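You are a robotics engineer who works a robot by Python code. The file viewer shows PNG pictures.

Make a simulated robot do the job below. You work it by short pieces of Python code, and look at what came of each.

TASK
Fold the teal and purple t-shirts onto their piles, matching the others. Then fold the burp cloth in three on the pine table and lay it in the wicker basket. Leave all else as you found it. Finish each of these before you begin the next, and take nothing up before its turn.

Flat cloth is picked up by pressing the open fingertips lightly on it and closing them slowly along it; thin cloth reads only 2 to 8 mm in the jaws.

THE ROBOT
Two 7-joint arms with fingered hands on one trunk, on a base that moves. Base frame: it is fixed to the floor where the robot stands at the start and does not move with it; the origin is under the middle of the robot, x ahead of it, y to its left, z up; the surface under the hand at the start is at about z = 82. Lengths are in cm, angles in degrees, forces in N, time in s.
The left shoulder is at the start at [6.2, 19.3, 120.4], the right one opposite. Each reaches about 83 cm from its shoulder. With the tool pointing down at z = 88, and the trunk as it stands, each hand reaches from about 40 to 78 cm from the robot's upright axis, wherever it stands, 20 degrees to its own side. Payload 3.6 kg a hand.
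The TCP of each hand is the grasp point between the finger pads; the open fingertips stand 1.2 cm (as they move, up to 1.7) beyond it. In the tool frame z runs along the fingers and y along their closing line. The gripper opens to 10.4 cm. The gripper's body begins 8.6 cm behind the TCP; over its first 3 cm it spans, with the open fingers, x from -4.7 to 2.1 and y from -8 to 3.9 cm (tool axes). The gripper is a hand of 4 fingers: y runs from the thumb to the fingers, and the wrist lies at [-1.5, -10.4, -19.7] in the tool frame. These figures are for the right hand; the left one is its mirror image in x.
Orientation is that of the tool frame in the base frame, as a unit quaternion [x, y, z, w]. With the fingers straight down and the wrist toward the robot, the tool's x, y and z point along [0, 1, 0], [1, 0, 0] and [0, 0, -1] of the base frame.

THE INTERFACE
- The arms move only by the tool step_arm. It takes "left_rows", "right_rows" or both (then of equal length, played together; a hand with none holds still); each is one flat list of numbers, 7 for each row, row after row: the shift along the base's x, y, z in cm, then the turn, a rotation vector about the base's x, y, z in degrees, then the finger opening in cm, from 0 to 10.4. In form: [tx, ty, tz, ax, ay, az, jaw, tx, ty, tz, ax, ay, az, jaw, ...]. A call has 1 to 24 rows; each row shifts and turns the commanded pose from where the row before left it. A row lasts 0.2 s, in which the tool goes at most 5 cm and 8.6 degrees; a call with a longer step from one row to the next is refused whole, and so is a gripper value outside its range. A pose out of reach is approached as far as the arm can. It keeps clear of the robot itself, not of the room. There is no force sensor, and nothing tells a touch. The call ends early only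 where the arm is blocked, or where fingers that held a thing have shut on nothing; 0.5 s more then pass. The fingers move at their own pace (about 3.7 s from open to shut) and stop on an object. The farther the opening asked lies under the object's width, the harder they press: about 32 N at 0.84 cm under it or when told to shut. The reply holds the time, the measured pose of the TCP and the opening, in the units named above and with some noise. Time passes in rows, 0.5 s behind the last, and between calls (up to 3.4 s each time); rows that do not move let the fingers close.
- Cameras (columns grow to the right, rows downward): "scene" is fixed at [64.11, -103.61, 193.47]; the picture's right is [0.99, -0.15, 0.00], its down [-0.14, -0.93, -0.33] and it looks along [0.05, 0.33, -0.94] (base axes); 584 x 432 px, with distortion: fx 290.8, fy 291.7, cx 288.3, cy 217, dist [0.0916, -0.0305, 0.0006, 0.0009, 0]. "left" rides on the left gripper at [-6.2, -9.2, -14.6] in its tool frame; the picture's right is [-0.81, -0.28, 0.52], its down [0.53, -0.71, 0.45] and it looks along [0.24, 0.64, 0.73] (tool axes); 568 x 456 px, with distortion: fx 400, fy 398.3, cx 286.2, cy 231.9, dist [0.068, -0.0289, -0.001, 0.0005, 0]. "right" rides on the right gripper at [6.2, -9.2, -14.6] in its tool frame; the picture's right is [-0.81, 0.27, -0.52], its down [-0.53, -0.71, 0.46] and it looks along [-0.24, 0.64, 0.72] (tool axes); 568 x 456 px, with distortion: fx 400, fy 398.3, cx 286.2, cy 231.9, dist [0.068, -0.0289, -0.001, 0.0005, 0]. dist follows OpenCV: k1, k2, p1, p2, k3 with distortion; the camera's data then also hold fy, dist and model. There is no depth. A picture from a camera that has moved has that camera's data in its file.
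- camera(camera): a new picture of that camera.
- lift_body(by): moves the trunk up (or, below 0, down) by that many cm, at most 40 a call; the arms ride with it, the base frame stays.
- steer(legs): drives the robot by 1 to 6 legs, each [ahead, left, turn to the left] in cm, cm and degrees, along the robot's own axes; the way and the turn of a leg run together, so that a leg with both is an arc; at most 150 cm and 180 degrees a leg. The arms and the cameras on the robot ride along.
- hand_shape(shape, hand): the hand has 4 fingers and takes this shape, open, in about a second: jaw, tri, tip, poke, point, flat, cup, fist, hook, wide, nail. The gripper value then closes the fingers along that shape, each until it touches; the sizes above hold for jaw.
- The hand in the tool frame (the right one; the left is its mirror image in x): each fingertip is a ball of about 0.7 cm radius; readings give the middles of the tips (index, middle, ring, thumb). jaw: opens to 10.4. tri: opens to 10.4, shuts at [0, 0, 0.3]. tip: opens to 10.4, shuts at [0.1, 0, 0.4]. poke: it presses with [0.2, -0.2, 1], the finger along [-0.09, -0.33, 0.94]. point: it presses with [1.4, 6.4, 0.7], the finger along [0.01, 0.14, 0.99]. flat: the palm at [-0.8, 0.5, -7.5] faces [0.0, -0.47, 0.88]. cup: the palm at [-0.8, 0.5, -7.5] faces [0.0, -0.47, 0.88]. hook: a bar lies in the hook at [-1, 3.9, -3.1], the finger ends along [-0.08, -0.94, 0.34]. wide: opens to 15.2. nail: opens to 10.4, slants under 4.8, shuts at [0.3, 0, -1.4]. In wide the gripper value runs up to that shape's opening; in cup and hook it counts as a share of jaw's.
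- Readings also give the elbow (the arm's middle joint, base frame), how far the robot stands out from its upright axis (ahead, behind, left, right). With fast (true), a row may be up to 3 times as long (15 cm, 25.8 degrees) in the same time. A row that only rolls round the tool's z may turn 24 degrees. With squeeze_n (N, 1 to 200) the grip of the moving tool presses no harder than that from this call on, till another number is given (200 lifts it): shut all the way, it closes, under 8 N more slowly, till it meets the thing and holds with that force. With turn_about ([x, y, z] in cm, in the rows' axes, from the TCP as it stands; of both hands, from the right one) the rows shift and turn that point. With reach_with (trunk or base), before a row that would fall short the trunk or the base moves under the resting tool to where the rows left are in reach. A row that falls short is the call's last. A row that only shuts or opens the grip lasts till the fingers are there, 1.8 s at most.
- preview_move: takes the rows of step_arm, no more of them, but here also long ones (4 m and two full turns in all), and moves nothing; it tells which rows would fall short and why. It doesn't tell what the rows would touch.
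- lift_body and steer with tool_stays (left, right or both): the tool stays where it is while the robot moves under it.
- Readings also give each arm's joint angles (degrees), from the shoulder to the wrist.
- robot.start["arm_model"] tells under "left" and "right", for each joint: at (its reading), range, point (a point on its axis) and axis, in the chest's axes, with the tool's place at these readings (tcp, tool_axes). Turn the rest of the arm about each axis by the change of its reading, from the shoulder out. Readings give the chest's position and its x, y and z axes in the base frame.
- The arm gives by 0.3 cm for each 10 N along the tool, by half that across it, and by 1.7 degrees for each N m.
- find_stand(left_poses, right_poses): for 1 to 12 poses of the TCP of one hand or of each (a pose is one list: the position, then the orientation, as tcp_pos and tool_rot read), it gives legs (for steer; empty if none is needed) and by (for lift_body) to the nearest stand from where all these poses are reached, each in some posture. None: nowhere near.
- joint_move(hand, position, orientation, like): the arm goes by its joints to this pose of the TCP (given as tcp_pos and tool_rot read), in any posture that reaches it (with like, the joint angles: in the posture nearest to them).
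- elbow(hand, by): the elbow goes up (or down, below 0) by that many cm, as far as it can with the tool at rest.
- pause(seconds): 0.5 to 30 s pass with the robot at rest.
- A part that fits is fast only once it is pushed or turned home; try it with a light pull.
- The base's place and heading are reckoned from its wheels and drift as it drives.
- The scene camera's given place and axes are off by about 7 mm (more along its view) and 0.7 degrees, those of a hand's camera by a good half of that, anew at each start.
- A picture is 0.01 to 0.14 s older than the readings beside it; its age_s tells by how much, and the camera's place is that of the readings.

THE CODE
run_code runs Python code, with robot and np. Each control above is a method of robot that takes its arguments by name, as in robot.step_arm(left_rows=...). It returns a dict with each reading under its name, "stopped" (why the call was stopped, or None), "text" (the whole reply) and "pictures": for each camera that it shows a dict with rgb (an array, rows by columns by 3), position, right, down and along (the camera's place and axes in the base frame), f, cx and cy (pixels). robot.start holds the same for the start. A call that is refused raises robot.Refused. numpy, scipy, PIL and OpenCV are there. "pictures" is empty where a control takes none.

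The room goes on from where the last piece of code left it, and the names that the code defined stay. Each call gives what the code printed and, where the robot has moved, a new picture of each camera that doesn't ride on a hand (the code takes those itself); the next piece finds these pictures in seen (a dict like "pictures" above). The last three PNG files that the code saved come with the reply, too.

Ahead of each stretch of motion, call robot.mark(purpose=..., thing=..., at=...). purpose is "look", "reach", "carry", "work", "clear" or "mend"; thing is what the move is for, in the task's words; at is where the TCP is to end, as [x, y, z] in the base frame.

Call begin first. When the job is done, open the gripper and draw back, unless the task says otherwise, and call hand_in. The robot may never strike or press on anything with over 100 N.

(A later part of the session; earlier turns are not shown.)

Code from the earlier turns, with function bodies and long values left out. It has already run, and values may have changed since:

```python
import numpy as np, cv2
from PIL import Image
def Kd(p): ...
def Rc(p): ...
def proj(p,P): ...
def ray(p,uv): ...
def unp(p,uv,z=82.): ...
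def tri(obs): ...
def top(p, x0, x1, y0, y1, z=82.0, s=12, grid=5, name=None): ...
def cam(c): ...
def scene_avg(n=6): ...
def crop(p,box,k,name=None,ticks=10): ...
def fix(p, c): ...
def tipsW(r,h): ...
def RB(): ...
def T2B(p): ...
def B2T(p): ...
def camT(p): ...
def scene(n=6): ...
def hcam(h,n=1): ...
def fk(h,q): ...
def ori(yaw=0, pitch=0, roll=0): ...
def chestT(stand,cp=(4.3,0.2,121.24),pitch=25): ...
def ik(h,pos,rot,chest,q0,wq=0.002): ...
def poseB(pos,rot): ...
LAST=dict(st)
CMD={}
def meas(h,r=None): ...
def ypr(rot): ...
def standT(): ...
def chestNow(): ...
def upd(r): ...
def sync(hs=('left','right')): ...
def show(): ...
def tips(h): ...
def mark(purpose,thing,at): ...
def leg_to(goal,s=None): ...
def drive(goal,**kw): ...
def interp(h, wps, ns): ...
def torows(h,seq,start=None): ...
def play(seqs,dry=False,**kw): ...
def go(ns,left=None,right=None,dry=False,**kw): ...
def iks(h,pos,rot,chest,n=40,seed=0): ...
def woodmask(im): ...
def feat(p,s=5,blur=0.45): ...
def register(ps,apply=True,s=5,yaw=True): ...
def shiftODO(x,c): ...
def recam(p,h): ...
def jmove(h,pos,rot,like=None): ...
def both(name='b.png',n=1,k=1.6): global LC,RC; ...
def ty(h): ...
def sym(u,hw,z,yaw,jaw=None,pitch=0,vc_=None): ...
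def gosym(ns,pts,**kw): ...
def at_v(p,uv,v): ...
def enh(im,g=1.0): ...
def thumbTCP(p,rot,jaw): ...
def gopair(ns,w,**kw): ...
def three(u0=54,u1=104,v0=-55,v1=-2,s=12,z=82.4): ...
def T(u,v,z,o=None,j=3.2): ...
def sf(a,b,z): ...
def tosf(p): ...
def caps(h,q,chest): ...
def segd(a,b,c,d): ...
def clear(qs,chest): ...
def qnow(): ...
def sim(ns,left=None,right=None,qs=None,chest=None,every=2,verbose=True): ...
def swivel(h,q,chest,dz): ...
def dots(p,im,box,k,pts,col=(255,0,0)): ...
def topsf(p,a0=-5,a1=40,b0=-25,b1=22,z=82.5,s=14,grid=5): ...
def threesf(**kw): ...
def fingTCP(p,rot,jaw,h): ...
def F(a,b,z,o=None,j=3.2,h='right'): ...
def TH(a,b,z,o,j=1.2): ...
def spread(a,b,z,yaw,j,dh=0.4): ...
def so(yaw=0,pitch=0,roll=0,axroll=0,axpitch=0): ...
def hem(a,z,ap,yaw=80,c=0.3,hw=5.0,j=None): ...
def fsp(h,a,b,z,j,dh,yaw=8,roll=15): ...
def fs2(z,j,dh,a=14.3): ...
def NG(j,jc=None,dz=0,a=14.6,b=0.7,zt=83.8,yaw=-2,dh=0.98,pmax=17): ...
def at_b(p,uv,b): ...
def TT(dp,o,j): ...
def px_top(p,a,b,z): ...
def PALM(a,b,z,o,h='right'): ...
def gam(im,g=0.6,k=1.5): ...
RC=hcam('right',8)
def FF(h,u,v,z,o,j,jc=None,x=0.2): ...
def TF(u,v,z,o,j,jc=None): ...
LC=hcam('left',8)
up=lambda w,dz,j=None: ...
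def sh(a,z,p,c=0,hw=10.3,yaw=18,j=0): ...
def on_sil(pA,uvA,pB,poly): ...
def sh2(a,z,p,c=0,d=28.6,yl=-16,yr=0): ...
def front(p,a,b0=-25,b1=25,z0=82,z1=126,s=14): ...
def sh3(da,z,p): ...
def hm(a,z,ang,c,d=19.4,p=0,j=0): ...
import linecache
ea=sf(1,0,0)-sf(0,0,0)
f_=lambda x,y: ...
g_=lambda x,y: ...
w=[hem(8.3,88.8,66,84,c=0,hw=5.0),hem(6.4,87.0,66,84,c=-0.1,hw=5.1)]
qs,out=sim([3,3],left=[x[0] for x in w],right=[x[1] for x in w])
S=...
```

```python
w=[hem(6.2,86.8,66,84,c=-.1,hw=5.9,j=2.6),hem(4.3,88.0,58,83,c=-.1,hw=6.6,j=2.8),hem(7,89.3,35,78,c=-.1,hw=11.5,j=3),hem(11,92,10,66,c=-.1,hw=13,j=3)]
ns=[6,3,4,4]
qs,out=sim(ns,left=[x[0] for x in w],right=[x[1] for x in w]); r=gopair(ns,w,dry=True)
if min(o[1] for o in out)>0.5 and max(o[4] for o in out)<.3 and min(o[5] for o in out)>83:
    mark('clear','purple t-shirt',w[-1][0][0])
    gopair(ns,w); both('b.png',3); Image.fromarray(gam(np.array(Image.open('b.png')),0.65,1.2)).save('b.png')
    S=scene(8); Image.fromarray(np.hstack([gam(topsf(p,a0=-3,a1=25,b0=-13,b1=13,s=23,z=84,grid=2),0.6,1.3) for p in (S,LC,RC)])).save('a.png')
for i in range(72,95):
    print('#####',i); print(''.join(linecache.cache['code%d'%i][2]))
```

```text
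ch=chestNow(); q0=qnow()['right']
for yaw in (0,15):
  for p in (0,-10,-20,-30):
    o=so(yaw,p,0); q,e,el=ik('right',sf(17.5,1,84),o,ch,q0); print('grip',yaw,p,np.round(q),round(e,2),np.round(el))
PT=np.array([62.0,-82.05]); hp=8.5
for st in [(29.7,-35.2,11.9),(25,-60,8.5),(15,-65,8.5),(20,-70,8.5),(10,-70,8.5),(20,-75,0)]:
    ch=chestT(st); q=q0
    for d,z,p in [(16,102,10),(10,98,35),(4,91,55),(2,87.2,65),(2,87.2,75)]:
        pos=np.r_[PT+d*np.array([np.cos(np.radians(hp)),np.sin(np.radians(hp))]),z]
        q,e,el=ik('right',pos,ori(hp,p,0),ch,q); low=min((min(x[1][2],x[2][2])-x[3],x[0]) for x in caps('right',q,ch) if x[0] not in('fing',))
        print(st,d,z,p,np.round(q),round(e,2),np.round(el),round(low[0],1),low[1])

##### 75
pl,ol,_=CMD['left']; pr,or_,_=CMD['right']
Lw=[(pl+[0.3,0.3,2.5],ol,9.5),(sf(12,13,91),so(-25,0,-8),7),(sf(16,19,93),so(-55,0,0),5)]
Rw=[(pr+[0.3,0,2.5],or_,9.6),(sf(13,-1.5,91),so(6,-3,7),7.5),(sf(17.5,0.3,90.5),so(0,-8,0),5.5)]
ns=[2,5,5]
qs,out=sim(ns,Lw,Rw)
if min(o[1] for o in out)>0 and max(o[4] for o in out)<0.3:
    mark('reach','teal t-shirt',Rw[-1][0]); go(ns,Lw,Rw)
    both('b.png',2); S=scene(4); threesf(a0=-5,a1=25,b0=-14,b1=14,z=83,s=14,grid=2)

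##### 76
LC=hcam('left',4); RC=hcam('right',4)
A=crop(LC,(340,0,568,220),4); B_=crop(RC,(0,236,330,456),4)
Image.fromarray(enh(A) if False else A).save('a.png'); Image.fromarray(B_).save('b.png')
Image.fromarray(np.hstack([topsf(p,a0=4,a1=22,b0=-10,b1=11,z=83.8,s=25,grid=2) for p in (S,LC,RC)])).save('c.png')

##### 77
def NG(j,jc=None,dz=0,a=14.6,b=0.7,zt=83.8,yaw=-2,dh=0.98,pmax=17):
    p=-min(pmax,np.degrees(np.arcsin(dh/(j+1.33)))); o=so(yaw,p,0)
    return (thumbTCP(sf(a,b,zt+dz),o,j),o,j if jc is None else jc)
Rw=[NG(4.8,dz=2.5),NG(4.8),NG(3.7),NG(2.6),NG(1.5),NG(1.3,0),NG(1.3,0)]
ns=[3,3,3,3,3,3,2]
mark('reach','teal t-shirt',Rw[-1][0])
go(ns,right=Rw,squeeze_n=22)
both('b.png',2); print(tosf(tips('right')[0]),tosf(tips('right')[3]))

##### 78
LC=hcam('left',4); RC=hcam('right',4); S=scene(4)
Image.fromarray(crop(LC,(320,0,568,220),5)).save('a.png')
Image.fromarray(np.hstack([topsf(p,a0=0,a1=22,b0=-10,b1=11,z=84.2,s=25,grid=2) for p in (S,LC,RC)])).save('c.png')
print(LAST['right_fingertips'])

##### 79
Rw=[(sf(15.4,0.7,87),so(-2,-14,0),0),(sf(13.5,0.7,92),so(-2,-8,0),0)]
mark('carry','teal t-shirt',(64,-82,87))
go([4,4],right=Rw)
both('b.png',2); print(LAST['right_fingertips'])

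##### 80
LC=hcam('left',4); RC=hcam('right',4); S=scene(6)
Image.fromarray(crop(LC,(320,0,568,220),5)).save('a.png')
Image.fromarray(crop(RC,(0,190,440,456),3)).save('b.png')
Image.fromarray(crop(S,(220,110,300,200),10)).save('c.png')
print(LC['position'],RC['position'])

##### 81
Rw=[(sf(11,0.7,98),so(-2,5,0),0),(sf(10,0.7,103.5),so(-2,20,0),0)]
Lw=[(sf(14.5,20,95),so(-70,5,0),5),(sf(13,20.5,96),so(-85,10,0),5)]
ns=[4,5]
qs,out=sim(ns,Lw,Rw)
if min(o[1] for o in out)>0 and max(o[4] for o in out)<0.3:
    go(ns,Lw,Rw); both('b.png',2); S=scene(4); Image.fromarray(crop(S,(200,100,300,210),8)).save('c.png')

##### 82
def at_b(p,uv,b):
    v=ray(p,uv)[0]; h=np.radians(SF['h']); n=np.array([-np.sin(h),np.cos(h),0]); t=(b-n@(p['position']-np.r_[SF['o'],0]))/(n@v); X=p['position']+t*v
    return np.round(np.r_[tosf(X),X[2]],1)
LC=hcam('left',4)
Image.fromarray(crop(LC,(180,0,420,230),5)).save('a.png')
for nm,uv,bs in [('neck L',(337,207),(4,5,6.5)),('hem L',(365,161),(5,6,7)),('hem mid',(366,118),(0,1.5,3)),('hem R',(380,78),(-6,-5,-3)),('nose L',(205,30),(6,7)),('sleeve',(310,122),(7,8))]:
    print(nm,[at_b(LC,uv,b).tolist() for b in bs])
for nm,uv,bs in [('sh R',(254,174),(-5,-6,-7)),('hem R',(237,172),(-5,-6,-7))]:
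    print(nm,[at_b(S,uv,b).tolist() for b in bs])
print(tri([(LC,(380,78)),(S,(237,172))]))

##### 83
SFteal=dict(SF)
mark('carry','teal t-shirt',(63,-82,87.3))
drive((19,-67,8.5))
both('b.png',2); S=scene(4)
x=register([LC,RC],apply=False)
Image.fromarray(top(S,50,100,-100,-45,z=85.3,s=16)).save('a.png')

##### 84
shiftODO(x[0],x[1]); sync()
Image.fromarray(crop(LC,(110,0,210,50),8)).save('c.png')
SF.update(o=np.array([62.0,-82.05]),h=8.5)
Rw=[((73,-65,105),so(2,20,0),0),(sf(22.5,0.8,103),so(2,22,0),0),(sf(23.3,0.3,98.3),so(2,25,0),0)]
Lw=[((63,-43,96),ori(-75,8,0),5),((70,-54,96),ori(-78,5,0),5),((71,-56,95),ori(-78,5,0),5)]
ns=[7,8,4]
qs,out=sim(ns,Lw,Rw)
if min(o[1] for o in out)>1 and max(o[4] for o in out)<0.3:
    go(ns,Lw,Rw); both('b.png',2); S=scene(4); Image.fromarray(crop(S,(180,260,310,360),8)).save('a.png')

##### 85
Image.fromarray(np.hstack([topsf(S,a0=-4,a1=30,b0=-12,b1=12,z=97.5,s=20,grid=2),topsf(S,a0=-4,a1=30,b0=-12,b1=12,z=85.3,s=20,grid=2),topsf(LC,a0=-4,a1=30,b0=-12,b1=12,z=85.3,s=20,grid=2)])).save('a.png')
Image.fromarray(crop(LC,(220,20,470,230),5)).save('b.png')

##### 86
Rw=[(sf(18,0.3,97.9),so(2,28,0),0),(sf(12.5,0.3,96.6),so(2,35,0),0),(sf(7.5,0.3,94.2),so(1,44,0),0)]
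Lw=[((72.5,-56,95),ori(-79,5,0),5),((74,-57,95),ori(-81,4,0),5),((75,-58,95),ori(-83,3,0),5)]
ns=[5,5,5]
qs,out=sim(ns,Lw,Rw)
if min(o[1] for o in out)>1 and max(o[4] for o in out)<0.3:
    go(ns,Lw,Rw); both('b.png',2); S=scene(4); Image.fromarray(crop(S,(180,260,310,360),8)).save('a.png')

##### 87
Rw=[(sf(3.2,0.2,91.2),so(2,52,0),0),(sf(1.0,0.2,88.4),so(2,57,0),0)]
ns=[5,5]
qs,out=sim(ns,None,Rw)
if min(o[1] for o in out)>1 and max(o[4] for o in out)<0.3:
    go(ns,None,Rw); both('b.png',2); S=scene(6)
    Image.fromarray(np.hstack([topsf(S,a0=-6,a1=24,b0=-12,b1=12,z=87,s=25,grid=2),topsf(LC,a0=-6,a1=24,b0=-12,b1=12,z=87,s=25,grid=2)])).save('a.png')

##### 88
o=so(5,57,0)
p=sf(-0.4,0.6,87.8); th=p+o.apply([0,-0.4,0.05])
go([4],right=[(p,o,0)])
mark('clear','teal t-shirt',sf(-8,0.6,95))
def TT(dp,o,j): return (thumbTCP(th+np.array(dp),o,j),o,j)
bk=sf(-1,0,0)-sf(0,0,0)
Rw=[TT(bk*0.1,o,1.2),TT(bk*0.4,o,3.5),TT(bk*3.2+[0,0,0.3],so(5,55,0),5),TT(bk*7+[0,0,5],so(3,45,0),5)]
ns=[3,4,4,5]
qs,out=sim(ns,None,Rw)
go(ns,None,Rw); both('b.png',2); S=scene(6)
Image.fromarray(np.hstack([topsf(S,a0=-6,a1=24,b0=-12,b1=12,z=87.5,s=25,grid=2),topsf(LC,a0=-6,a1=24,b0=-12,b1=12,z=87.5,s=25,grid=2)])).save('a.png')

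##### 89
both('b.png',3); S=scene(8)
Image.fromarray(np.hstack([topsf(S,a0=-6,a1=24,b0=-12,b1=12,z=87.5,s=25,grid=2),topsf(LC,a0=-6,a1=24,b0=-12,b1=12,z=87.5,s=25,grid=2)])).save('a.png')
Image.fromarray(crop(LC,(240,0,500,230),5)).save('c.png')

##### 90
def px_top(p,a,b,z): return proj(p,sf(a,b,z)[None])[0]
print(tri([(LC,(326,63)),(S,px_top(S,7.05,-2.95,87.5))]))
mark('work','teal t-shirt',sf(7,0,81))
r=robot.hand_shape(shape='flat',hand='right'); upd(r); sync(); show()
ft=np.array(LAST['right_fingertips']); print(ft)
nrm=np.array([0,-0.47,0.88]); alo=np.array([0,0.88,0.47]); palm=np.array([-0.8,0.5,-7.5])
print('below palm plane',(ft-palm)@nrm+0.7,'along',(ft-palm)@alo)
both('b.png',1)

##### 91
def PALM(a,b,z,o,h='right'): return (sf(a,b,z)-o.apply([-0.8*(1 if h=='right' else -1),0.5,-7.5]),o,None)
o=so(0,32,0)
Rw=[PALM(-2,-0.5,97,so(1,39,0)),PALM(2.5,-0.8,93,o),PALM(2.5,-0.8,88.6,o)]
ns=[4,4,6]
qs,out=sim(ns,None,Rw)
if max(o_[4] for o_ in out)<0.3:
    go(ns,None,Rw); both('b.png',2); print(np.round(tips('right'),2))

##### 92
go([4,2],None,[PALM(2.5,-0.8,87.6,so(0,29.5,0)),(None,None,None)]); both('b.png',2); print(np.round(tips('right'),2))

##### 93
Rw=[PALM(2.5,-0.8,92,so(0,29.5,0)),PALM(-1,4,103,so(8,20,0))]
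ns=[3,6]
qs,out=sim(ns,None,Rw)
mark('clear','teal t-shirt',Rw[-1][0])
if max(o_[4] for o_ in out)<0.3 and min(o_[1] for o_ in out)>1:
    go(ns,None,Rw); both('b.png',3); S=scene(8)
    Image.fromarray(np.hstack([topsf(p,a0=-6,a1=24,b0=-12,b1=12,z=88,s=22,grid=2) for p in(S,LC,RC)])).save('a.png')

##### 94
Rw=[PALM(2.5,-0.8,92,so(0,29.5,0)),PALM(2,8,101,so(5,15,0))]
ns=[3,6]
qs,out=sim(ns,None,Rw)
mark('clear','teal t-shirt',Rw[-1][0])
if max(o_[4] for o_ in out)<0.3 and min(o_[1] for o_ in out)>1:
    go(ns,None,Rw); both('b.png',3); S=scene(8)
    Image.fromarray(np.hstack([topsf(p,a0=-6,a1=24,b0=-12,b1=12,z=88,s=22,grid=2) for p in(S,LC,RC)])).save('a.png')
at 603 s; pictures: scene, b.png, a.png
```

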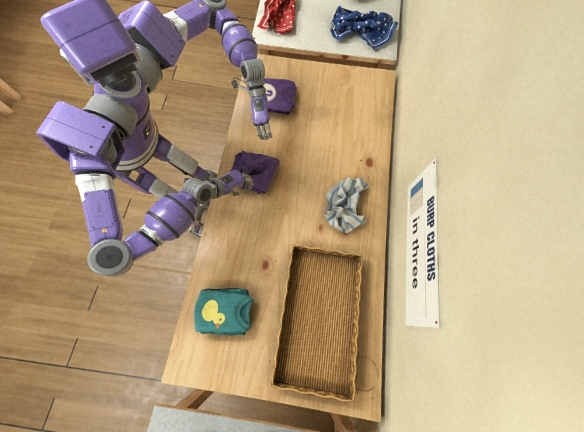

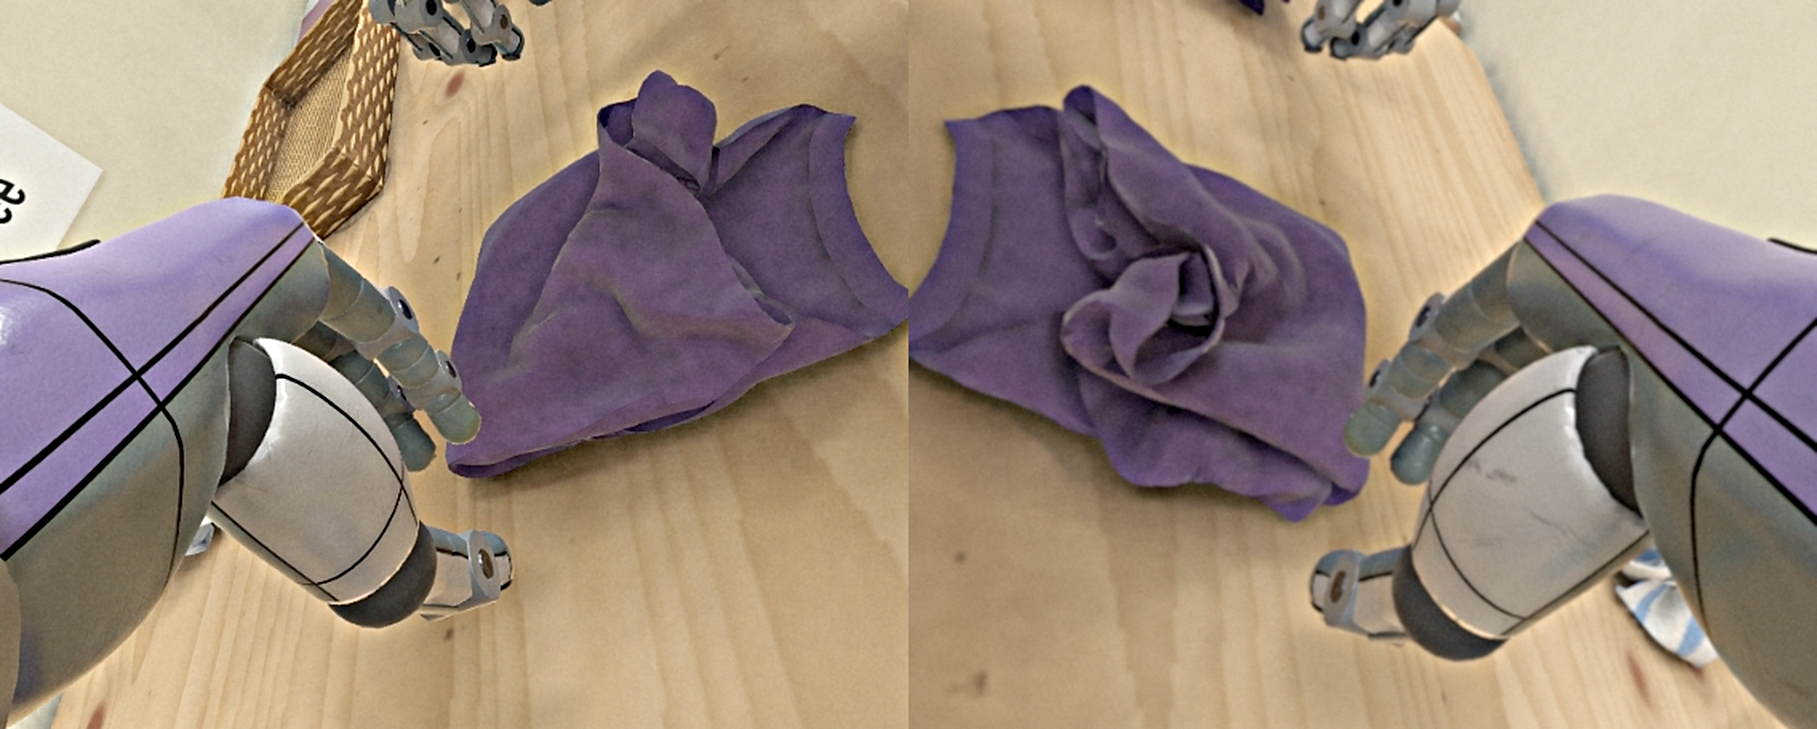

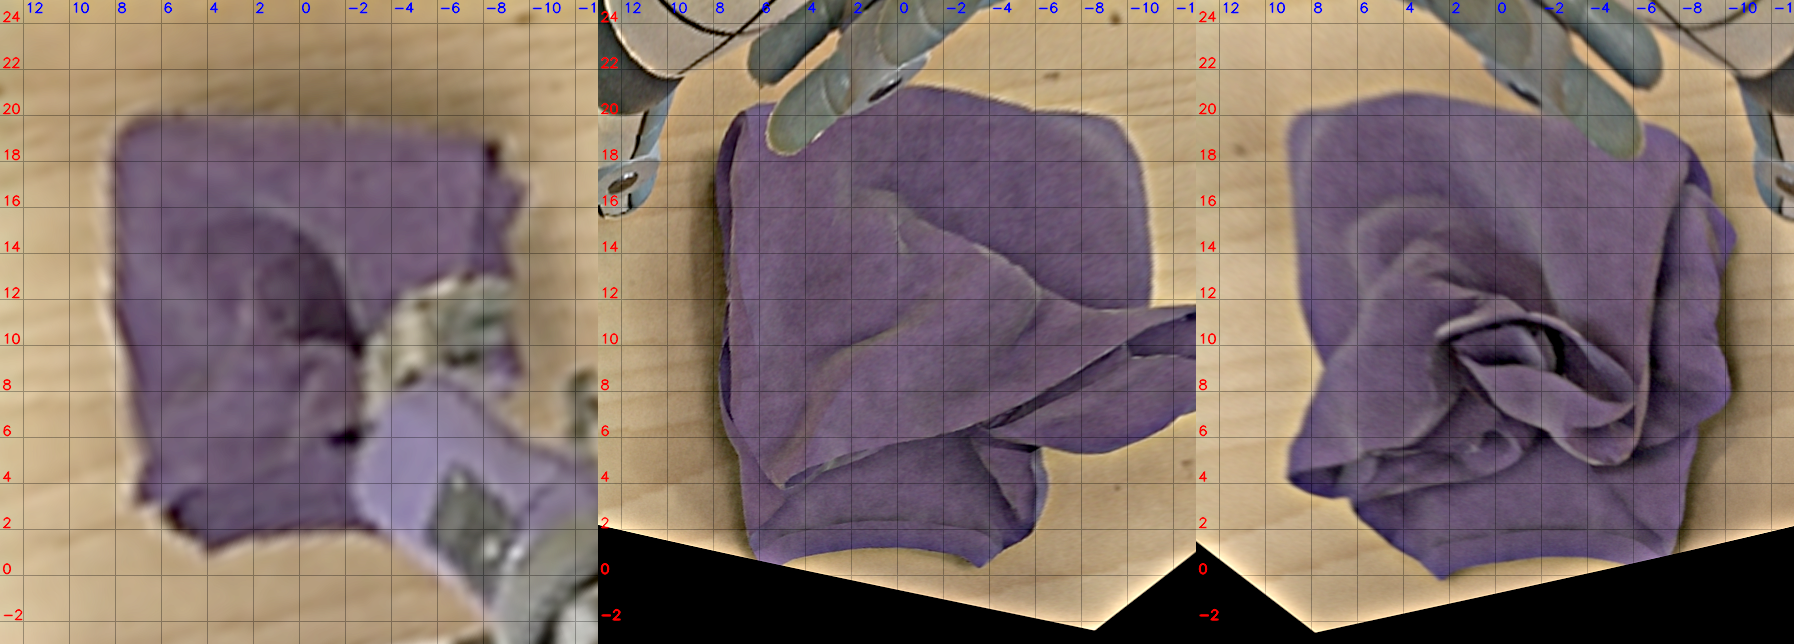

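```python
F2=lambda z,j,dh: fsp('right',15.8,-1.9,z,j,dh,yaw=17,roll=0)
Rw=[(sf(14.5,-5,92.3),so(35,0),1.5),F2(89,0.8,0.3),F2(84.25,0.8,0.35),F2(84.2,3,1.1),F2(84.2,6,1.3),F2(84.2,8.5,1.1),F2(84.2,10.4,0.9)]
ns=[5,4,5,4,6,5,5]
qs,out=sim(ns,right=Rw,every=3)
if min(o[1] for o in out)>0.5 and max(o[4] for o in out)<.3:
    mark('work','purple t-shirt',Rw[-1][0])
    go(ns[:3],right=Rw[:3]); both('c.png',2); go(ns[3:],right=Rw[3:]); both('b.png',3); Image.fromarray(gam(np.array(Image.open('b.png')),0.65,1.2)).save('b.png')
    S=scene(8); Image.fromarray(np.hstack([gam(topsf(p,a0=-3,a1=25,b0=-13,b1=13,s=23,z=84,grid=2),0.6,1.3) for p in (S,LC,RC)])).save('a.png')
```

```text
0:16.2 fing-fing e0.0 low98palm | 3:12.3 fing-fing e0.0 low98palm | 6:9.2 fing-fing e0.0 low97palm | 9:6.4 fing-cam e0.0 low94palm | 12:5.5 fing-cam e0.0 low91palm | 15:5.3 fing-cam e0.0 low91palm | 18:5.6 fing-cam e0.0 low91palm | 21:6.6 fing-cam e0.0 low91palm | 24:7.7 fing-cam e0.0 low91palm | 27:8.5 fing-fing e0.0 low91palm | 30:8.6 fing-fing e0.0 low91palm | 33:8.8 fing-fing e0.0 low91palm
{'left': [55, 75, -46, 127, 84, -41, -31], 'right': [85, 26, -91, 122, 28, -86, 80]}
left [ 71.14 -11.57  92.04] [-76.3   9.    9.3] jaw 3.02 err [0.02 0.07 0.04] q [55, 75, -46, 127, 84, -41, -31] elb [ 47.  23. 113.]
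right [ 72.44 -26.05  84.88] [ 7.7 -9.4 -0.1] jaw 0.81 err [0.09 0.01 0.06] q [88, 21, -87, 108, 38, -82, 72] elb [ 57. -56. 107.]
stand [ 28.1 -23.9  -7.7] chest [ 32.3 -24.5 121.2] t 605.7
left [ 71.13 -11.57  92.03] [-76.3   9.2   9.2] jaw 3.02 err [0.01 0.07 0.03] q [55, 75, -46, 127, 84, -40, -31] elb [ 47.  23. 113.]
right [ 67.67 -26.72  85.06] [ 7.8 -5.  -0. ] jaw 9.79 err [ 0.11 -0.01  0.01] q [85, 26, -90, 121, 28, -86, 80] elb [ 55. -58. 106.]
stand [ 28.1 -23.9  -7.7] chest [ 32.3 -24.5 121.3] t 610.4
at 617 s; pictures: scene, c.png, b.png, a.png
```

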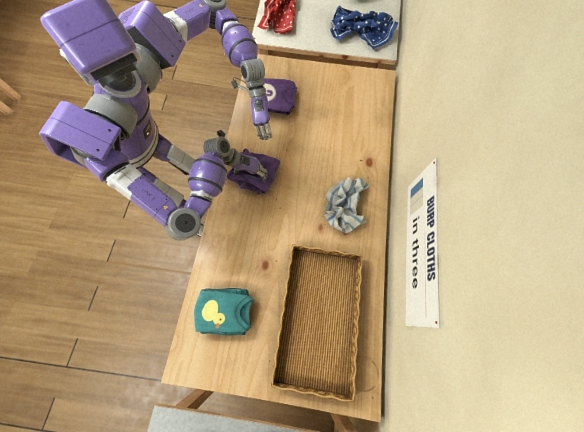

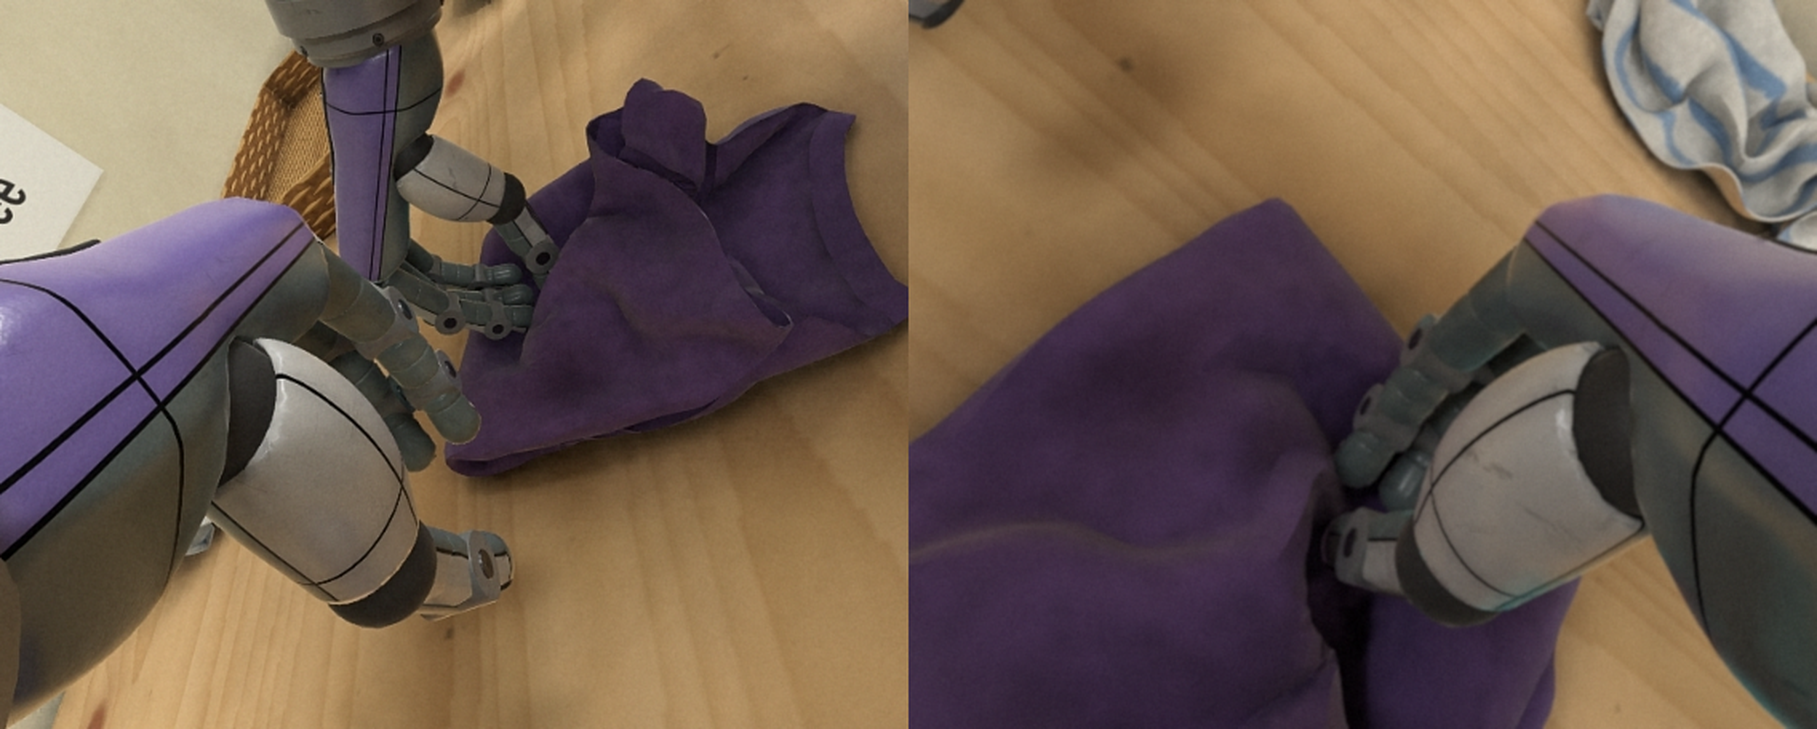

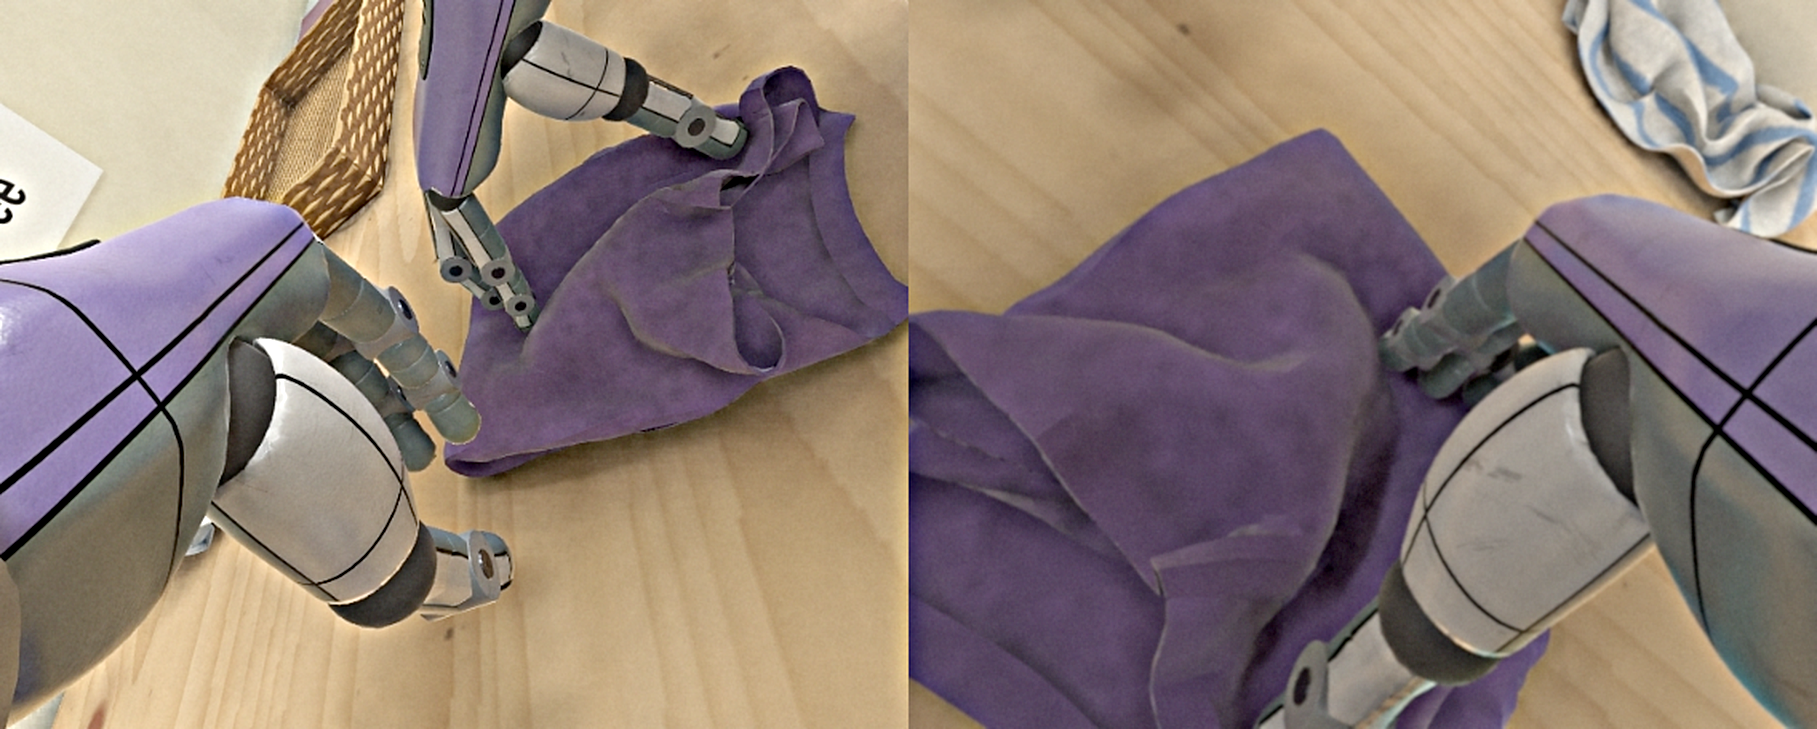

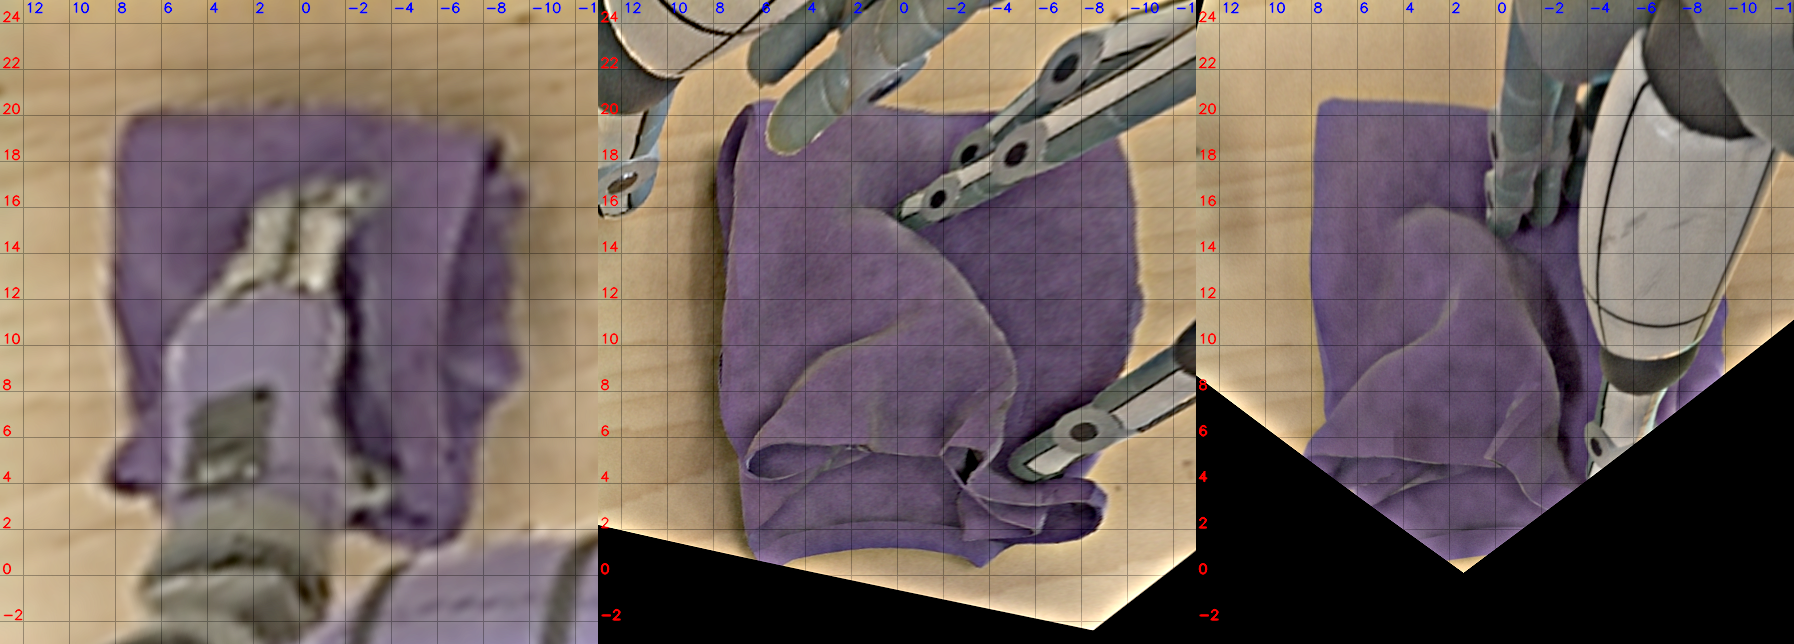

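```python
p0,o0,_=CMD['right']
Rw=[(p0-0.8*ea+[0,0,2.6],o0,10.0),(sf(11,-8,92),so(45,0),5.5)]
ns=[3,7]
qs,out=sim(ns,right=Rw,every=3)
if min(o[1] for o in out)>0.5 and max(o[4] for o in out)<.3:
    mark('clear','purple t-shirt',Rw[-1][0])
    go(ns,right=Rw); both('b.png',3); Image.fromarray(gam(np.array(Image.open('b.png')),0.65,1.2)).save('b.png')
    S=scene(8); Image.fromarray(np.hstack([gam(topsf(p,a0=-3,a1=25,b0=-13,b1=13,s=23,z=85,grid=2),0.6,1.3) for p in (S,LC,RC)])).save('a.png')
```

```text
0:8.6 fing-fing e0.0 low92palm | 3:8.7 fing-fing e0.0 low94palm | 6:10.1 fing-fing e0.0 low96palm | 9:13.2 fing-fing e0.0 low98palm
{'left': [55, 75, -46, 127, 84, -40, -31], 'right': [95, 46, -87, 131, 46, -63, 47]}
left [ 71.13 -11.56  92.02] [-76.3   9.    9.2] jaw 3.02 err [0.01 0.08 0.02] q [55, 75, -46, 127, 84, -40, -31] elb [ 47.  23. 113.]
right [ 67.92 -32.26  92.08] [35.8 -0.1 -0.4] jaw 5.54 err [0.15 0.01 0.08] q [95, 46, -87, 131, 46, -64, 47] elb [ 51. -67. 112.]
stand [ 28.1 -23.9  -7.7] chest [ 32.3 -24.5 121.3] t 619.9
at 620 s; pictures: scene, b.png, a.png
```

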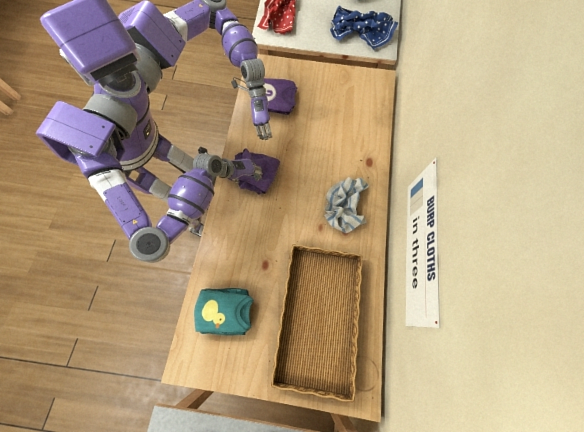

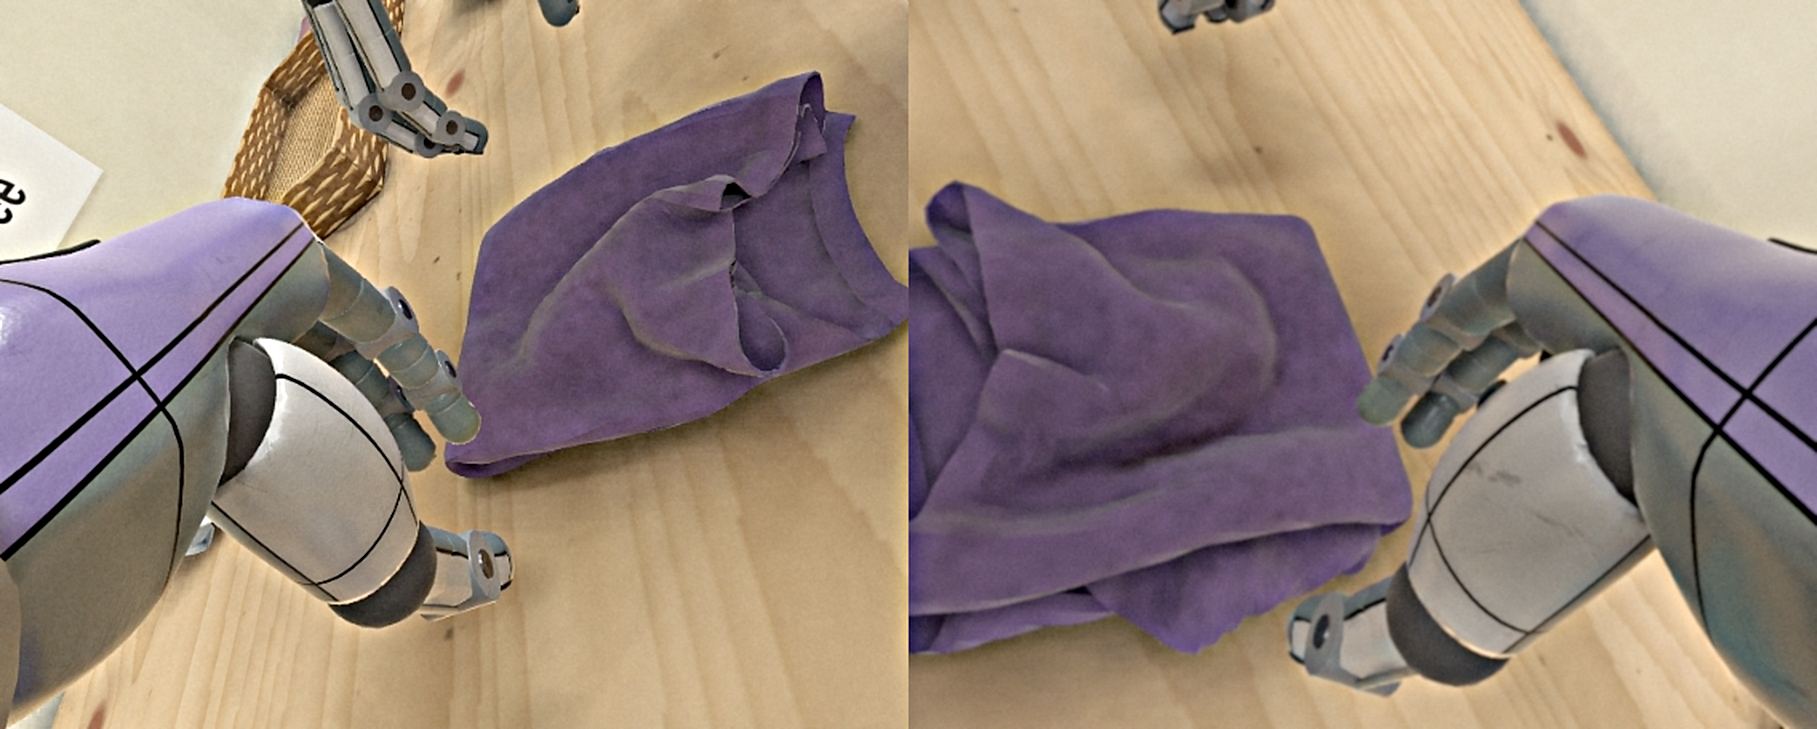

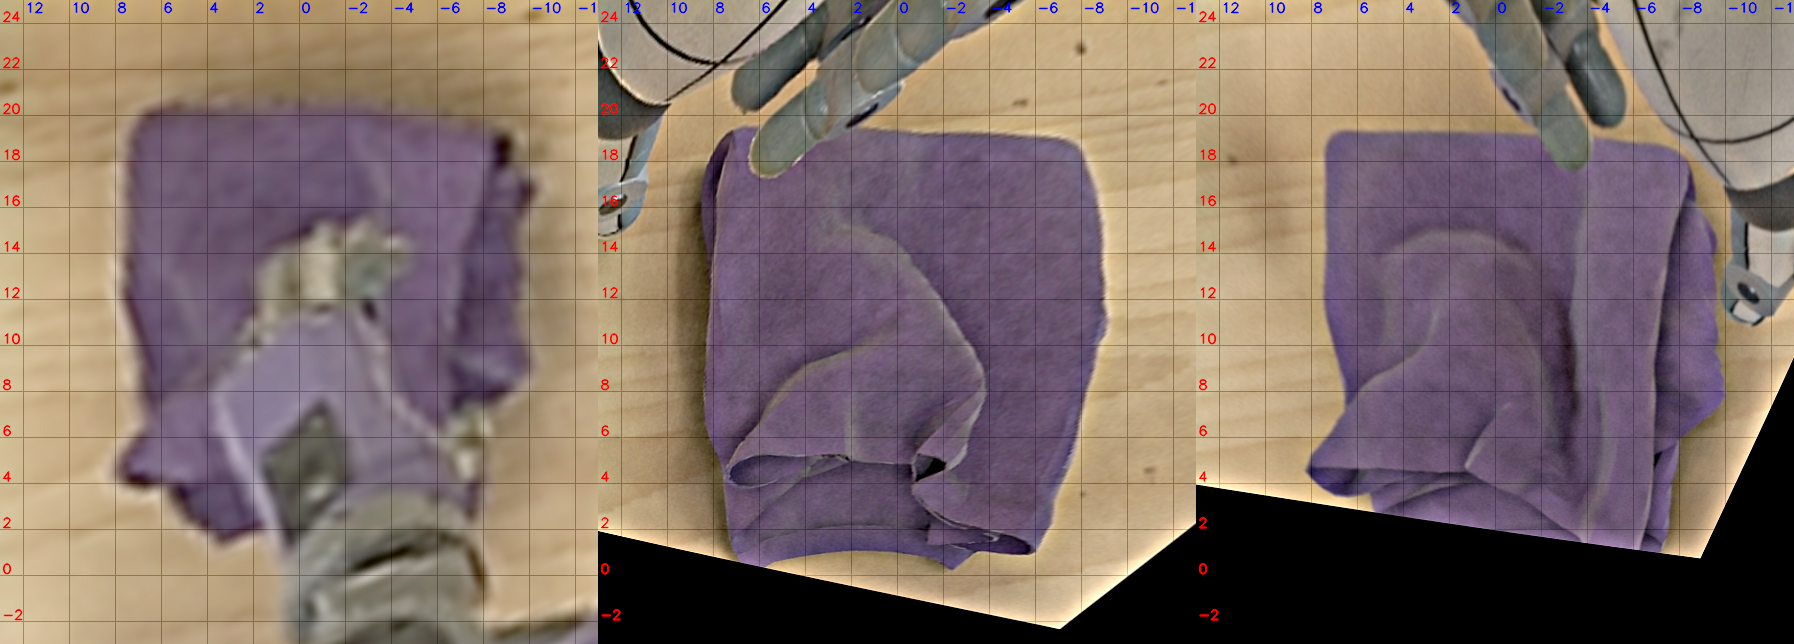

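```python
NP=lambda j,jc=None,dz=0: NG(j,jc,dz,a=16.2,b=-0.9,zt=83.85,yaw=-2)
Lw=[(sf(16,6,92),so(-35,2,0),4.5),NP(5.0,dz=5),NP(5.0,dz=3.0)]
Rw=[(sf(12,-14,93),so(58,2),5.5),(sf(13,-19,93),so(70,3),5.0),(sf(13,-19.5,93),so(72,3),5.0)]
ns=[5,5,2]
qs,out=sim(ns+[3],Lw+[NP(5.0)],Rw+[(None,)],every=2)
if min(o[1] for o in out)>0.5 and max(o[4] for o in out)<.3:
    mark('reach','purple t-shirt',NP(5.0)[0])
    go(ns,Lw,Rw); both('b.png',3); Image.fromarray(gam(np.array(Image.open('b.png')),0.65,1.2)).save('b.png')
    S=scene(8); Image.fromarray(np.hstack([gam(topsf(p,a0=-3,a1=25,b0=-13,b1=13,s=23,z=83.7,grid=2),0.6,1.3) for p in (S,LC,RC)])).save('a.png')
    print([np.r_[tosf(t),round(t[2],1)] for t in tips('left')])
```

```text
0:12.9 fing-fing e0.0 low97palm | 2:12.9 fing-fing e0.0 low97palm | 4:13.1 fing-fing e0.0 low97palm | 6:12.5 cam-fing e0.0 low97palm | 8:7.9 cam-fing e0.0 low95palm | 10:6.5 cam-fing e0.0 low93palm | 12:6.3 cam-fing e0.0 low91palm | 14:6.2 cam-fing e0.0 low89palm
{'left': [66, 24, -58, 105, 24, -89, 55], 'right': [97, 67, -85, 119, 94, -46, -25]}
left [ 77.2  -26.71  86.76] [-11.   -8.6   0.1] jaw 4.9 err [ 0.06 -0.01  0.07] q [69, 24, -57, 108, 27, -94, 56] elb [ 59.   2. 100.]
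right [ 68.03 -44.01  93.04] [62.7  2.7 -0.4] jaw 5.01 err [ 0.12 -0.07  0.04] q [99, 67, -87, 120, 94, -45, -24] elb [ 42. -73. 116.]
stand [ 28.1 -23.9  -7.7] chest [ 32.3 -24.5 121.3] t 622.7
[array([22.5, -1.8, 85.9]), array([22.6,  0.1, 85.9]), array([22.6,  1.7, 86.3]), array([16.1, -0.9, 86.9])]
at 623 s; pictures: scene, b.png, a.png
```

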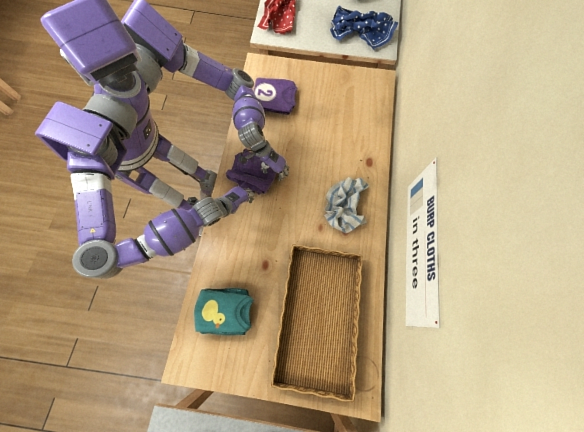

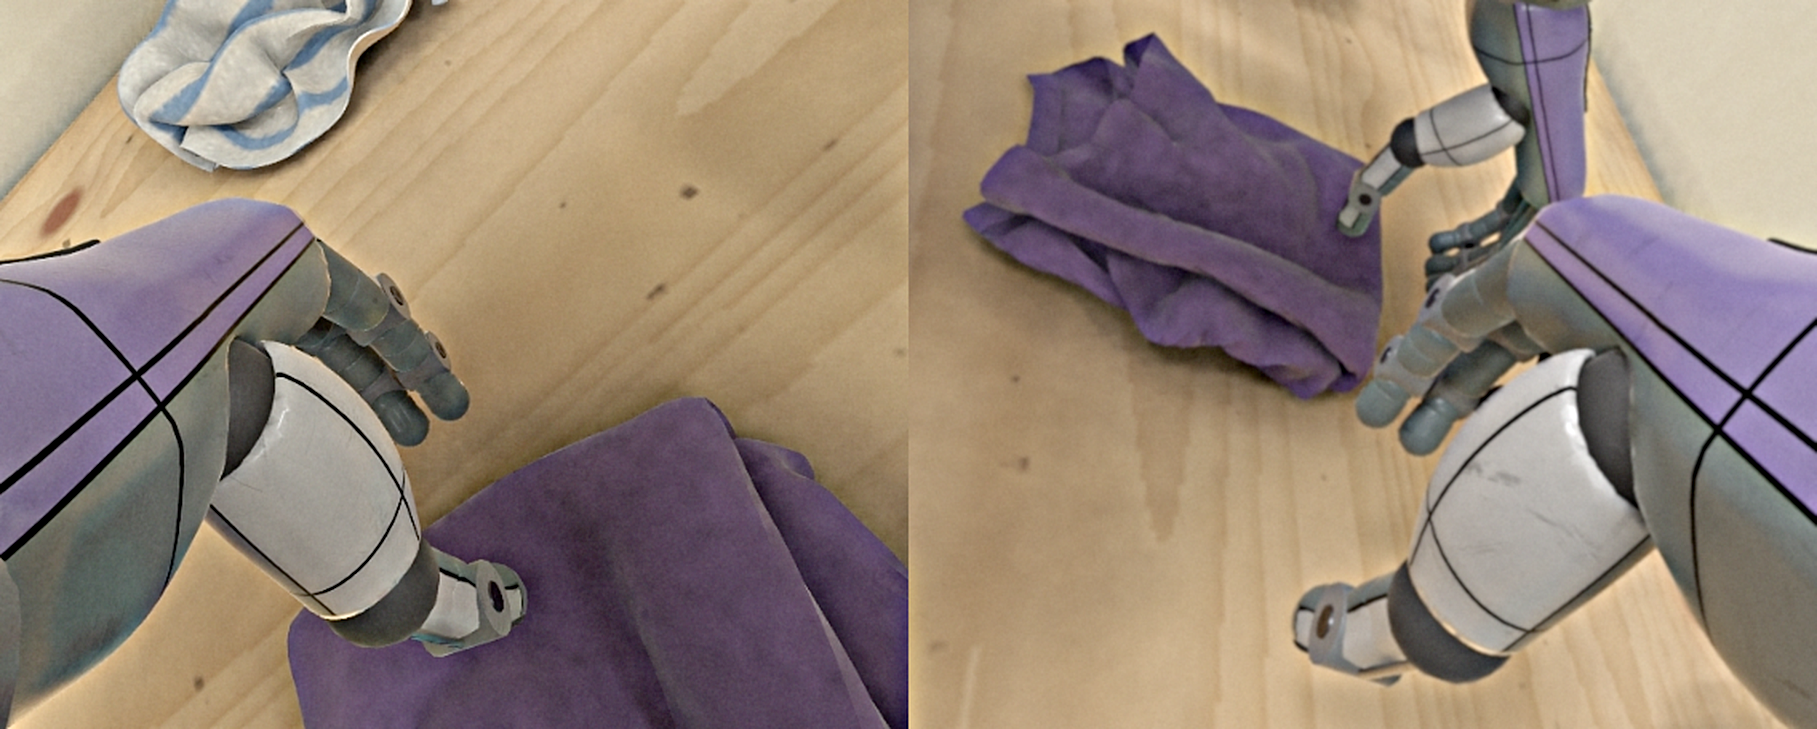

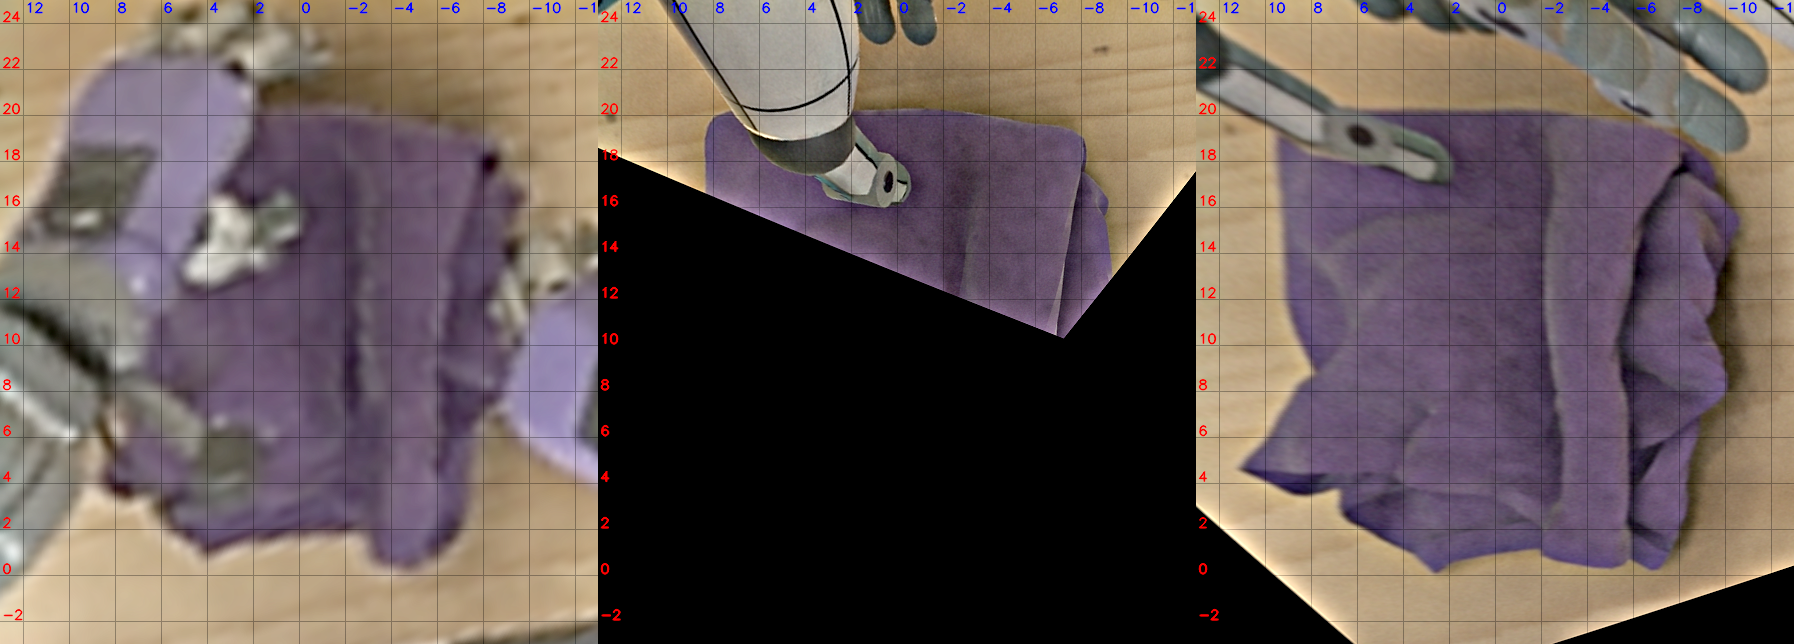

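```python
NP=lambda j,jc=None,dz=0: NG(j,jc,dz,a=16.4,b=-0.9,zt=83.85,yaw=-2)
Lw=[NP(4.6),NP(3.6),NP(2.6),NP(1.5),NP(1.3,0),NP(1.3,0)]
go([4,3,3,3,3,2],left=Lw,squeeze_n=22)
both('c.png',2); print(LAST['left_fingertips'],tosf(tips('left')[0]),tosf(tips('left')[3]))
if LAST['left_gripper' if 'left_gripper' in LAST else 'left_fingertips'] is not None:
    Lw=[(sf(17.2,-0.9,87),so(-2,-14,0),0),(sf(15.3,-0.9,92),so(-2,-8,0),0)]
    qs,out=sim([4,4],left=Lw)
    mark('carry','purple t-shirt',(63,13.4,88))
    go([4,4],left=Lw); both('b.png',3); Image.fromarray(gam(np.array(Image.open('b.png')),0.65,1.2)).save('b.png'); print(LAST['left_fingertips'])
```

```text
left [ 75.6  -26.31  83.82] [-11.1 -16.9   0. ] jaw 0.59 err [0.05 0.07 0.03] q [68, 23, -58, 102, 33, -94, 55] elb [ 59.   2. 100.]
right [ 68.03 -43.99  93.04] [62.6  2.8 -0.5] jaw 4.98 err [ 0.12 -0.05  0.04] q [99, 67, -87, 120, 94, -45, -24] elb [ 42. -73. 116.]
stand [ 28.1 -23.9  -7.7] chest [ 32.3 -24.5 121.2] t 627.0
[[-0.61, 1.1, 0.38], [1.15, 0.9, 0.29], [2.85, 0.54, -0.01], [-0.19, -0.39, 0.03]] [18.7 -1.5] [17.4 -1. ]
1:6.2 cam-fing e0.0 low91palm | 3:6.7 cam-fing e0.0 low93palm | 5:7.7 cam-fing e0.0 low95palm | 7:9.5 cam-fing e0.0 low96upper
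{'left': [71, 26, -56, 121, 31, -105, 61], 'right': [99, 67, -87, 120, 94, -45, -24]}
left [ 73.15 -25.85  92.01] [-10.9  -7.7   0.1] jaw 0.59 err [-0.    0.1   0.01] q [71, 26, -56, 121, 30, -105, 61] elb [ 60.   3. 102.]
right [ 68.01 -43.98  93.03] [62.6  2.8 -0.5] jaw 4.98 err [ 0.1  -0.04  0.03] q [99, 67, -87, 120, 94, -45, -24] elb [ 42. -73. 116.]
stand [ 28.1 -23.9  -7.7] chest [ 32.2 -24.5 121.3] t 629.2
[[-0.61, 1.1, 0.38], [1.15, 0.9, 0.29], [2.85, 0.54, -0.01], [-0.19, -0.39, 0.03]]
at 630 s; pictures: scene, c.png, b.png
```

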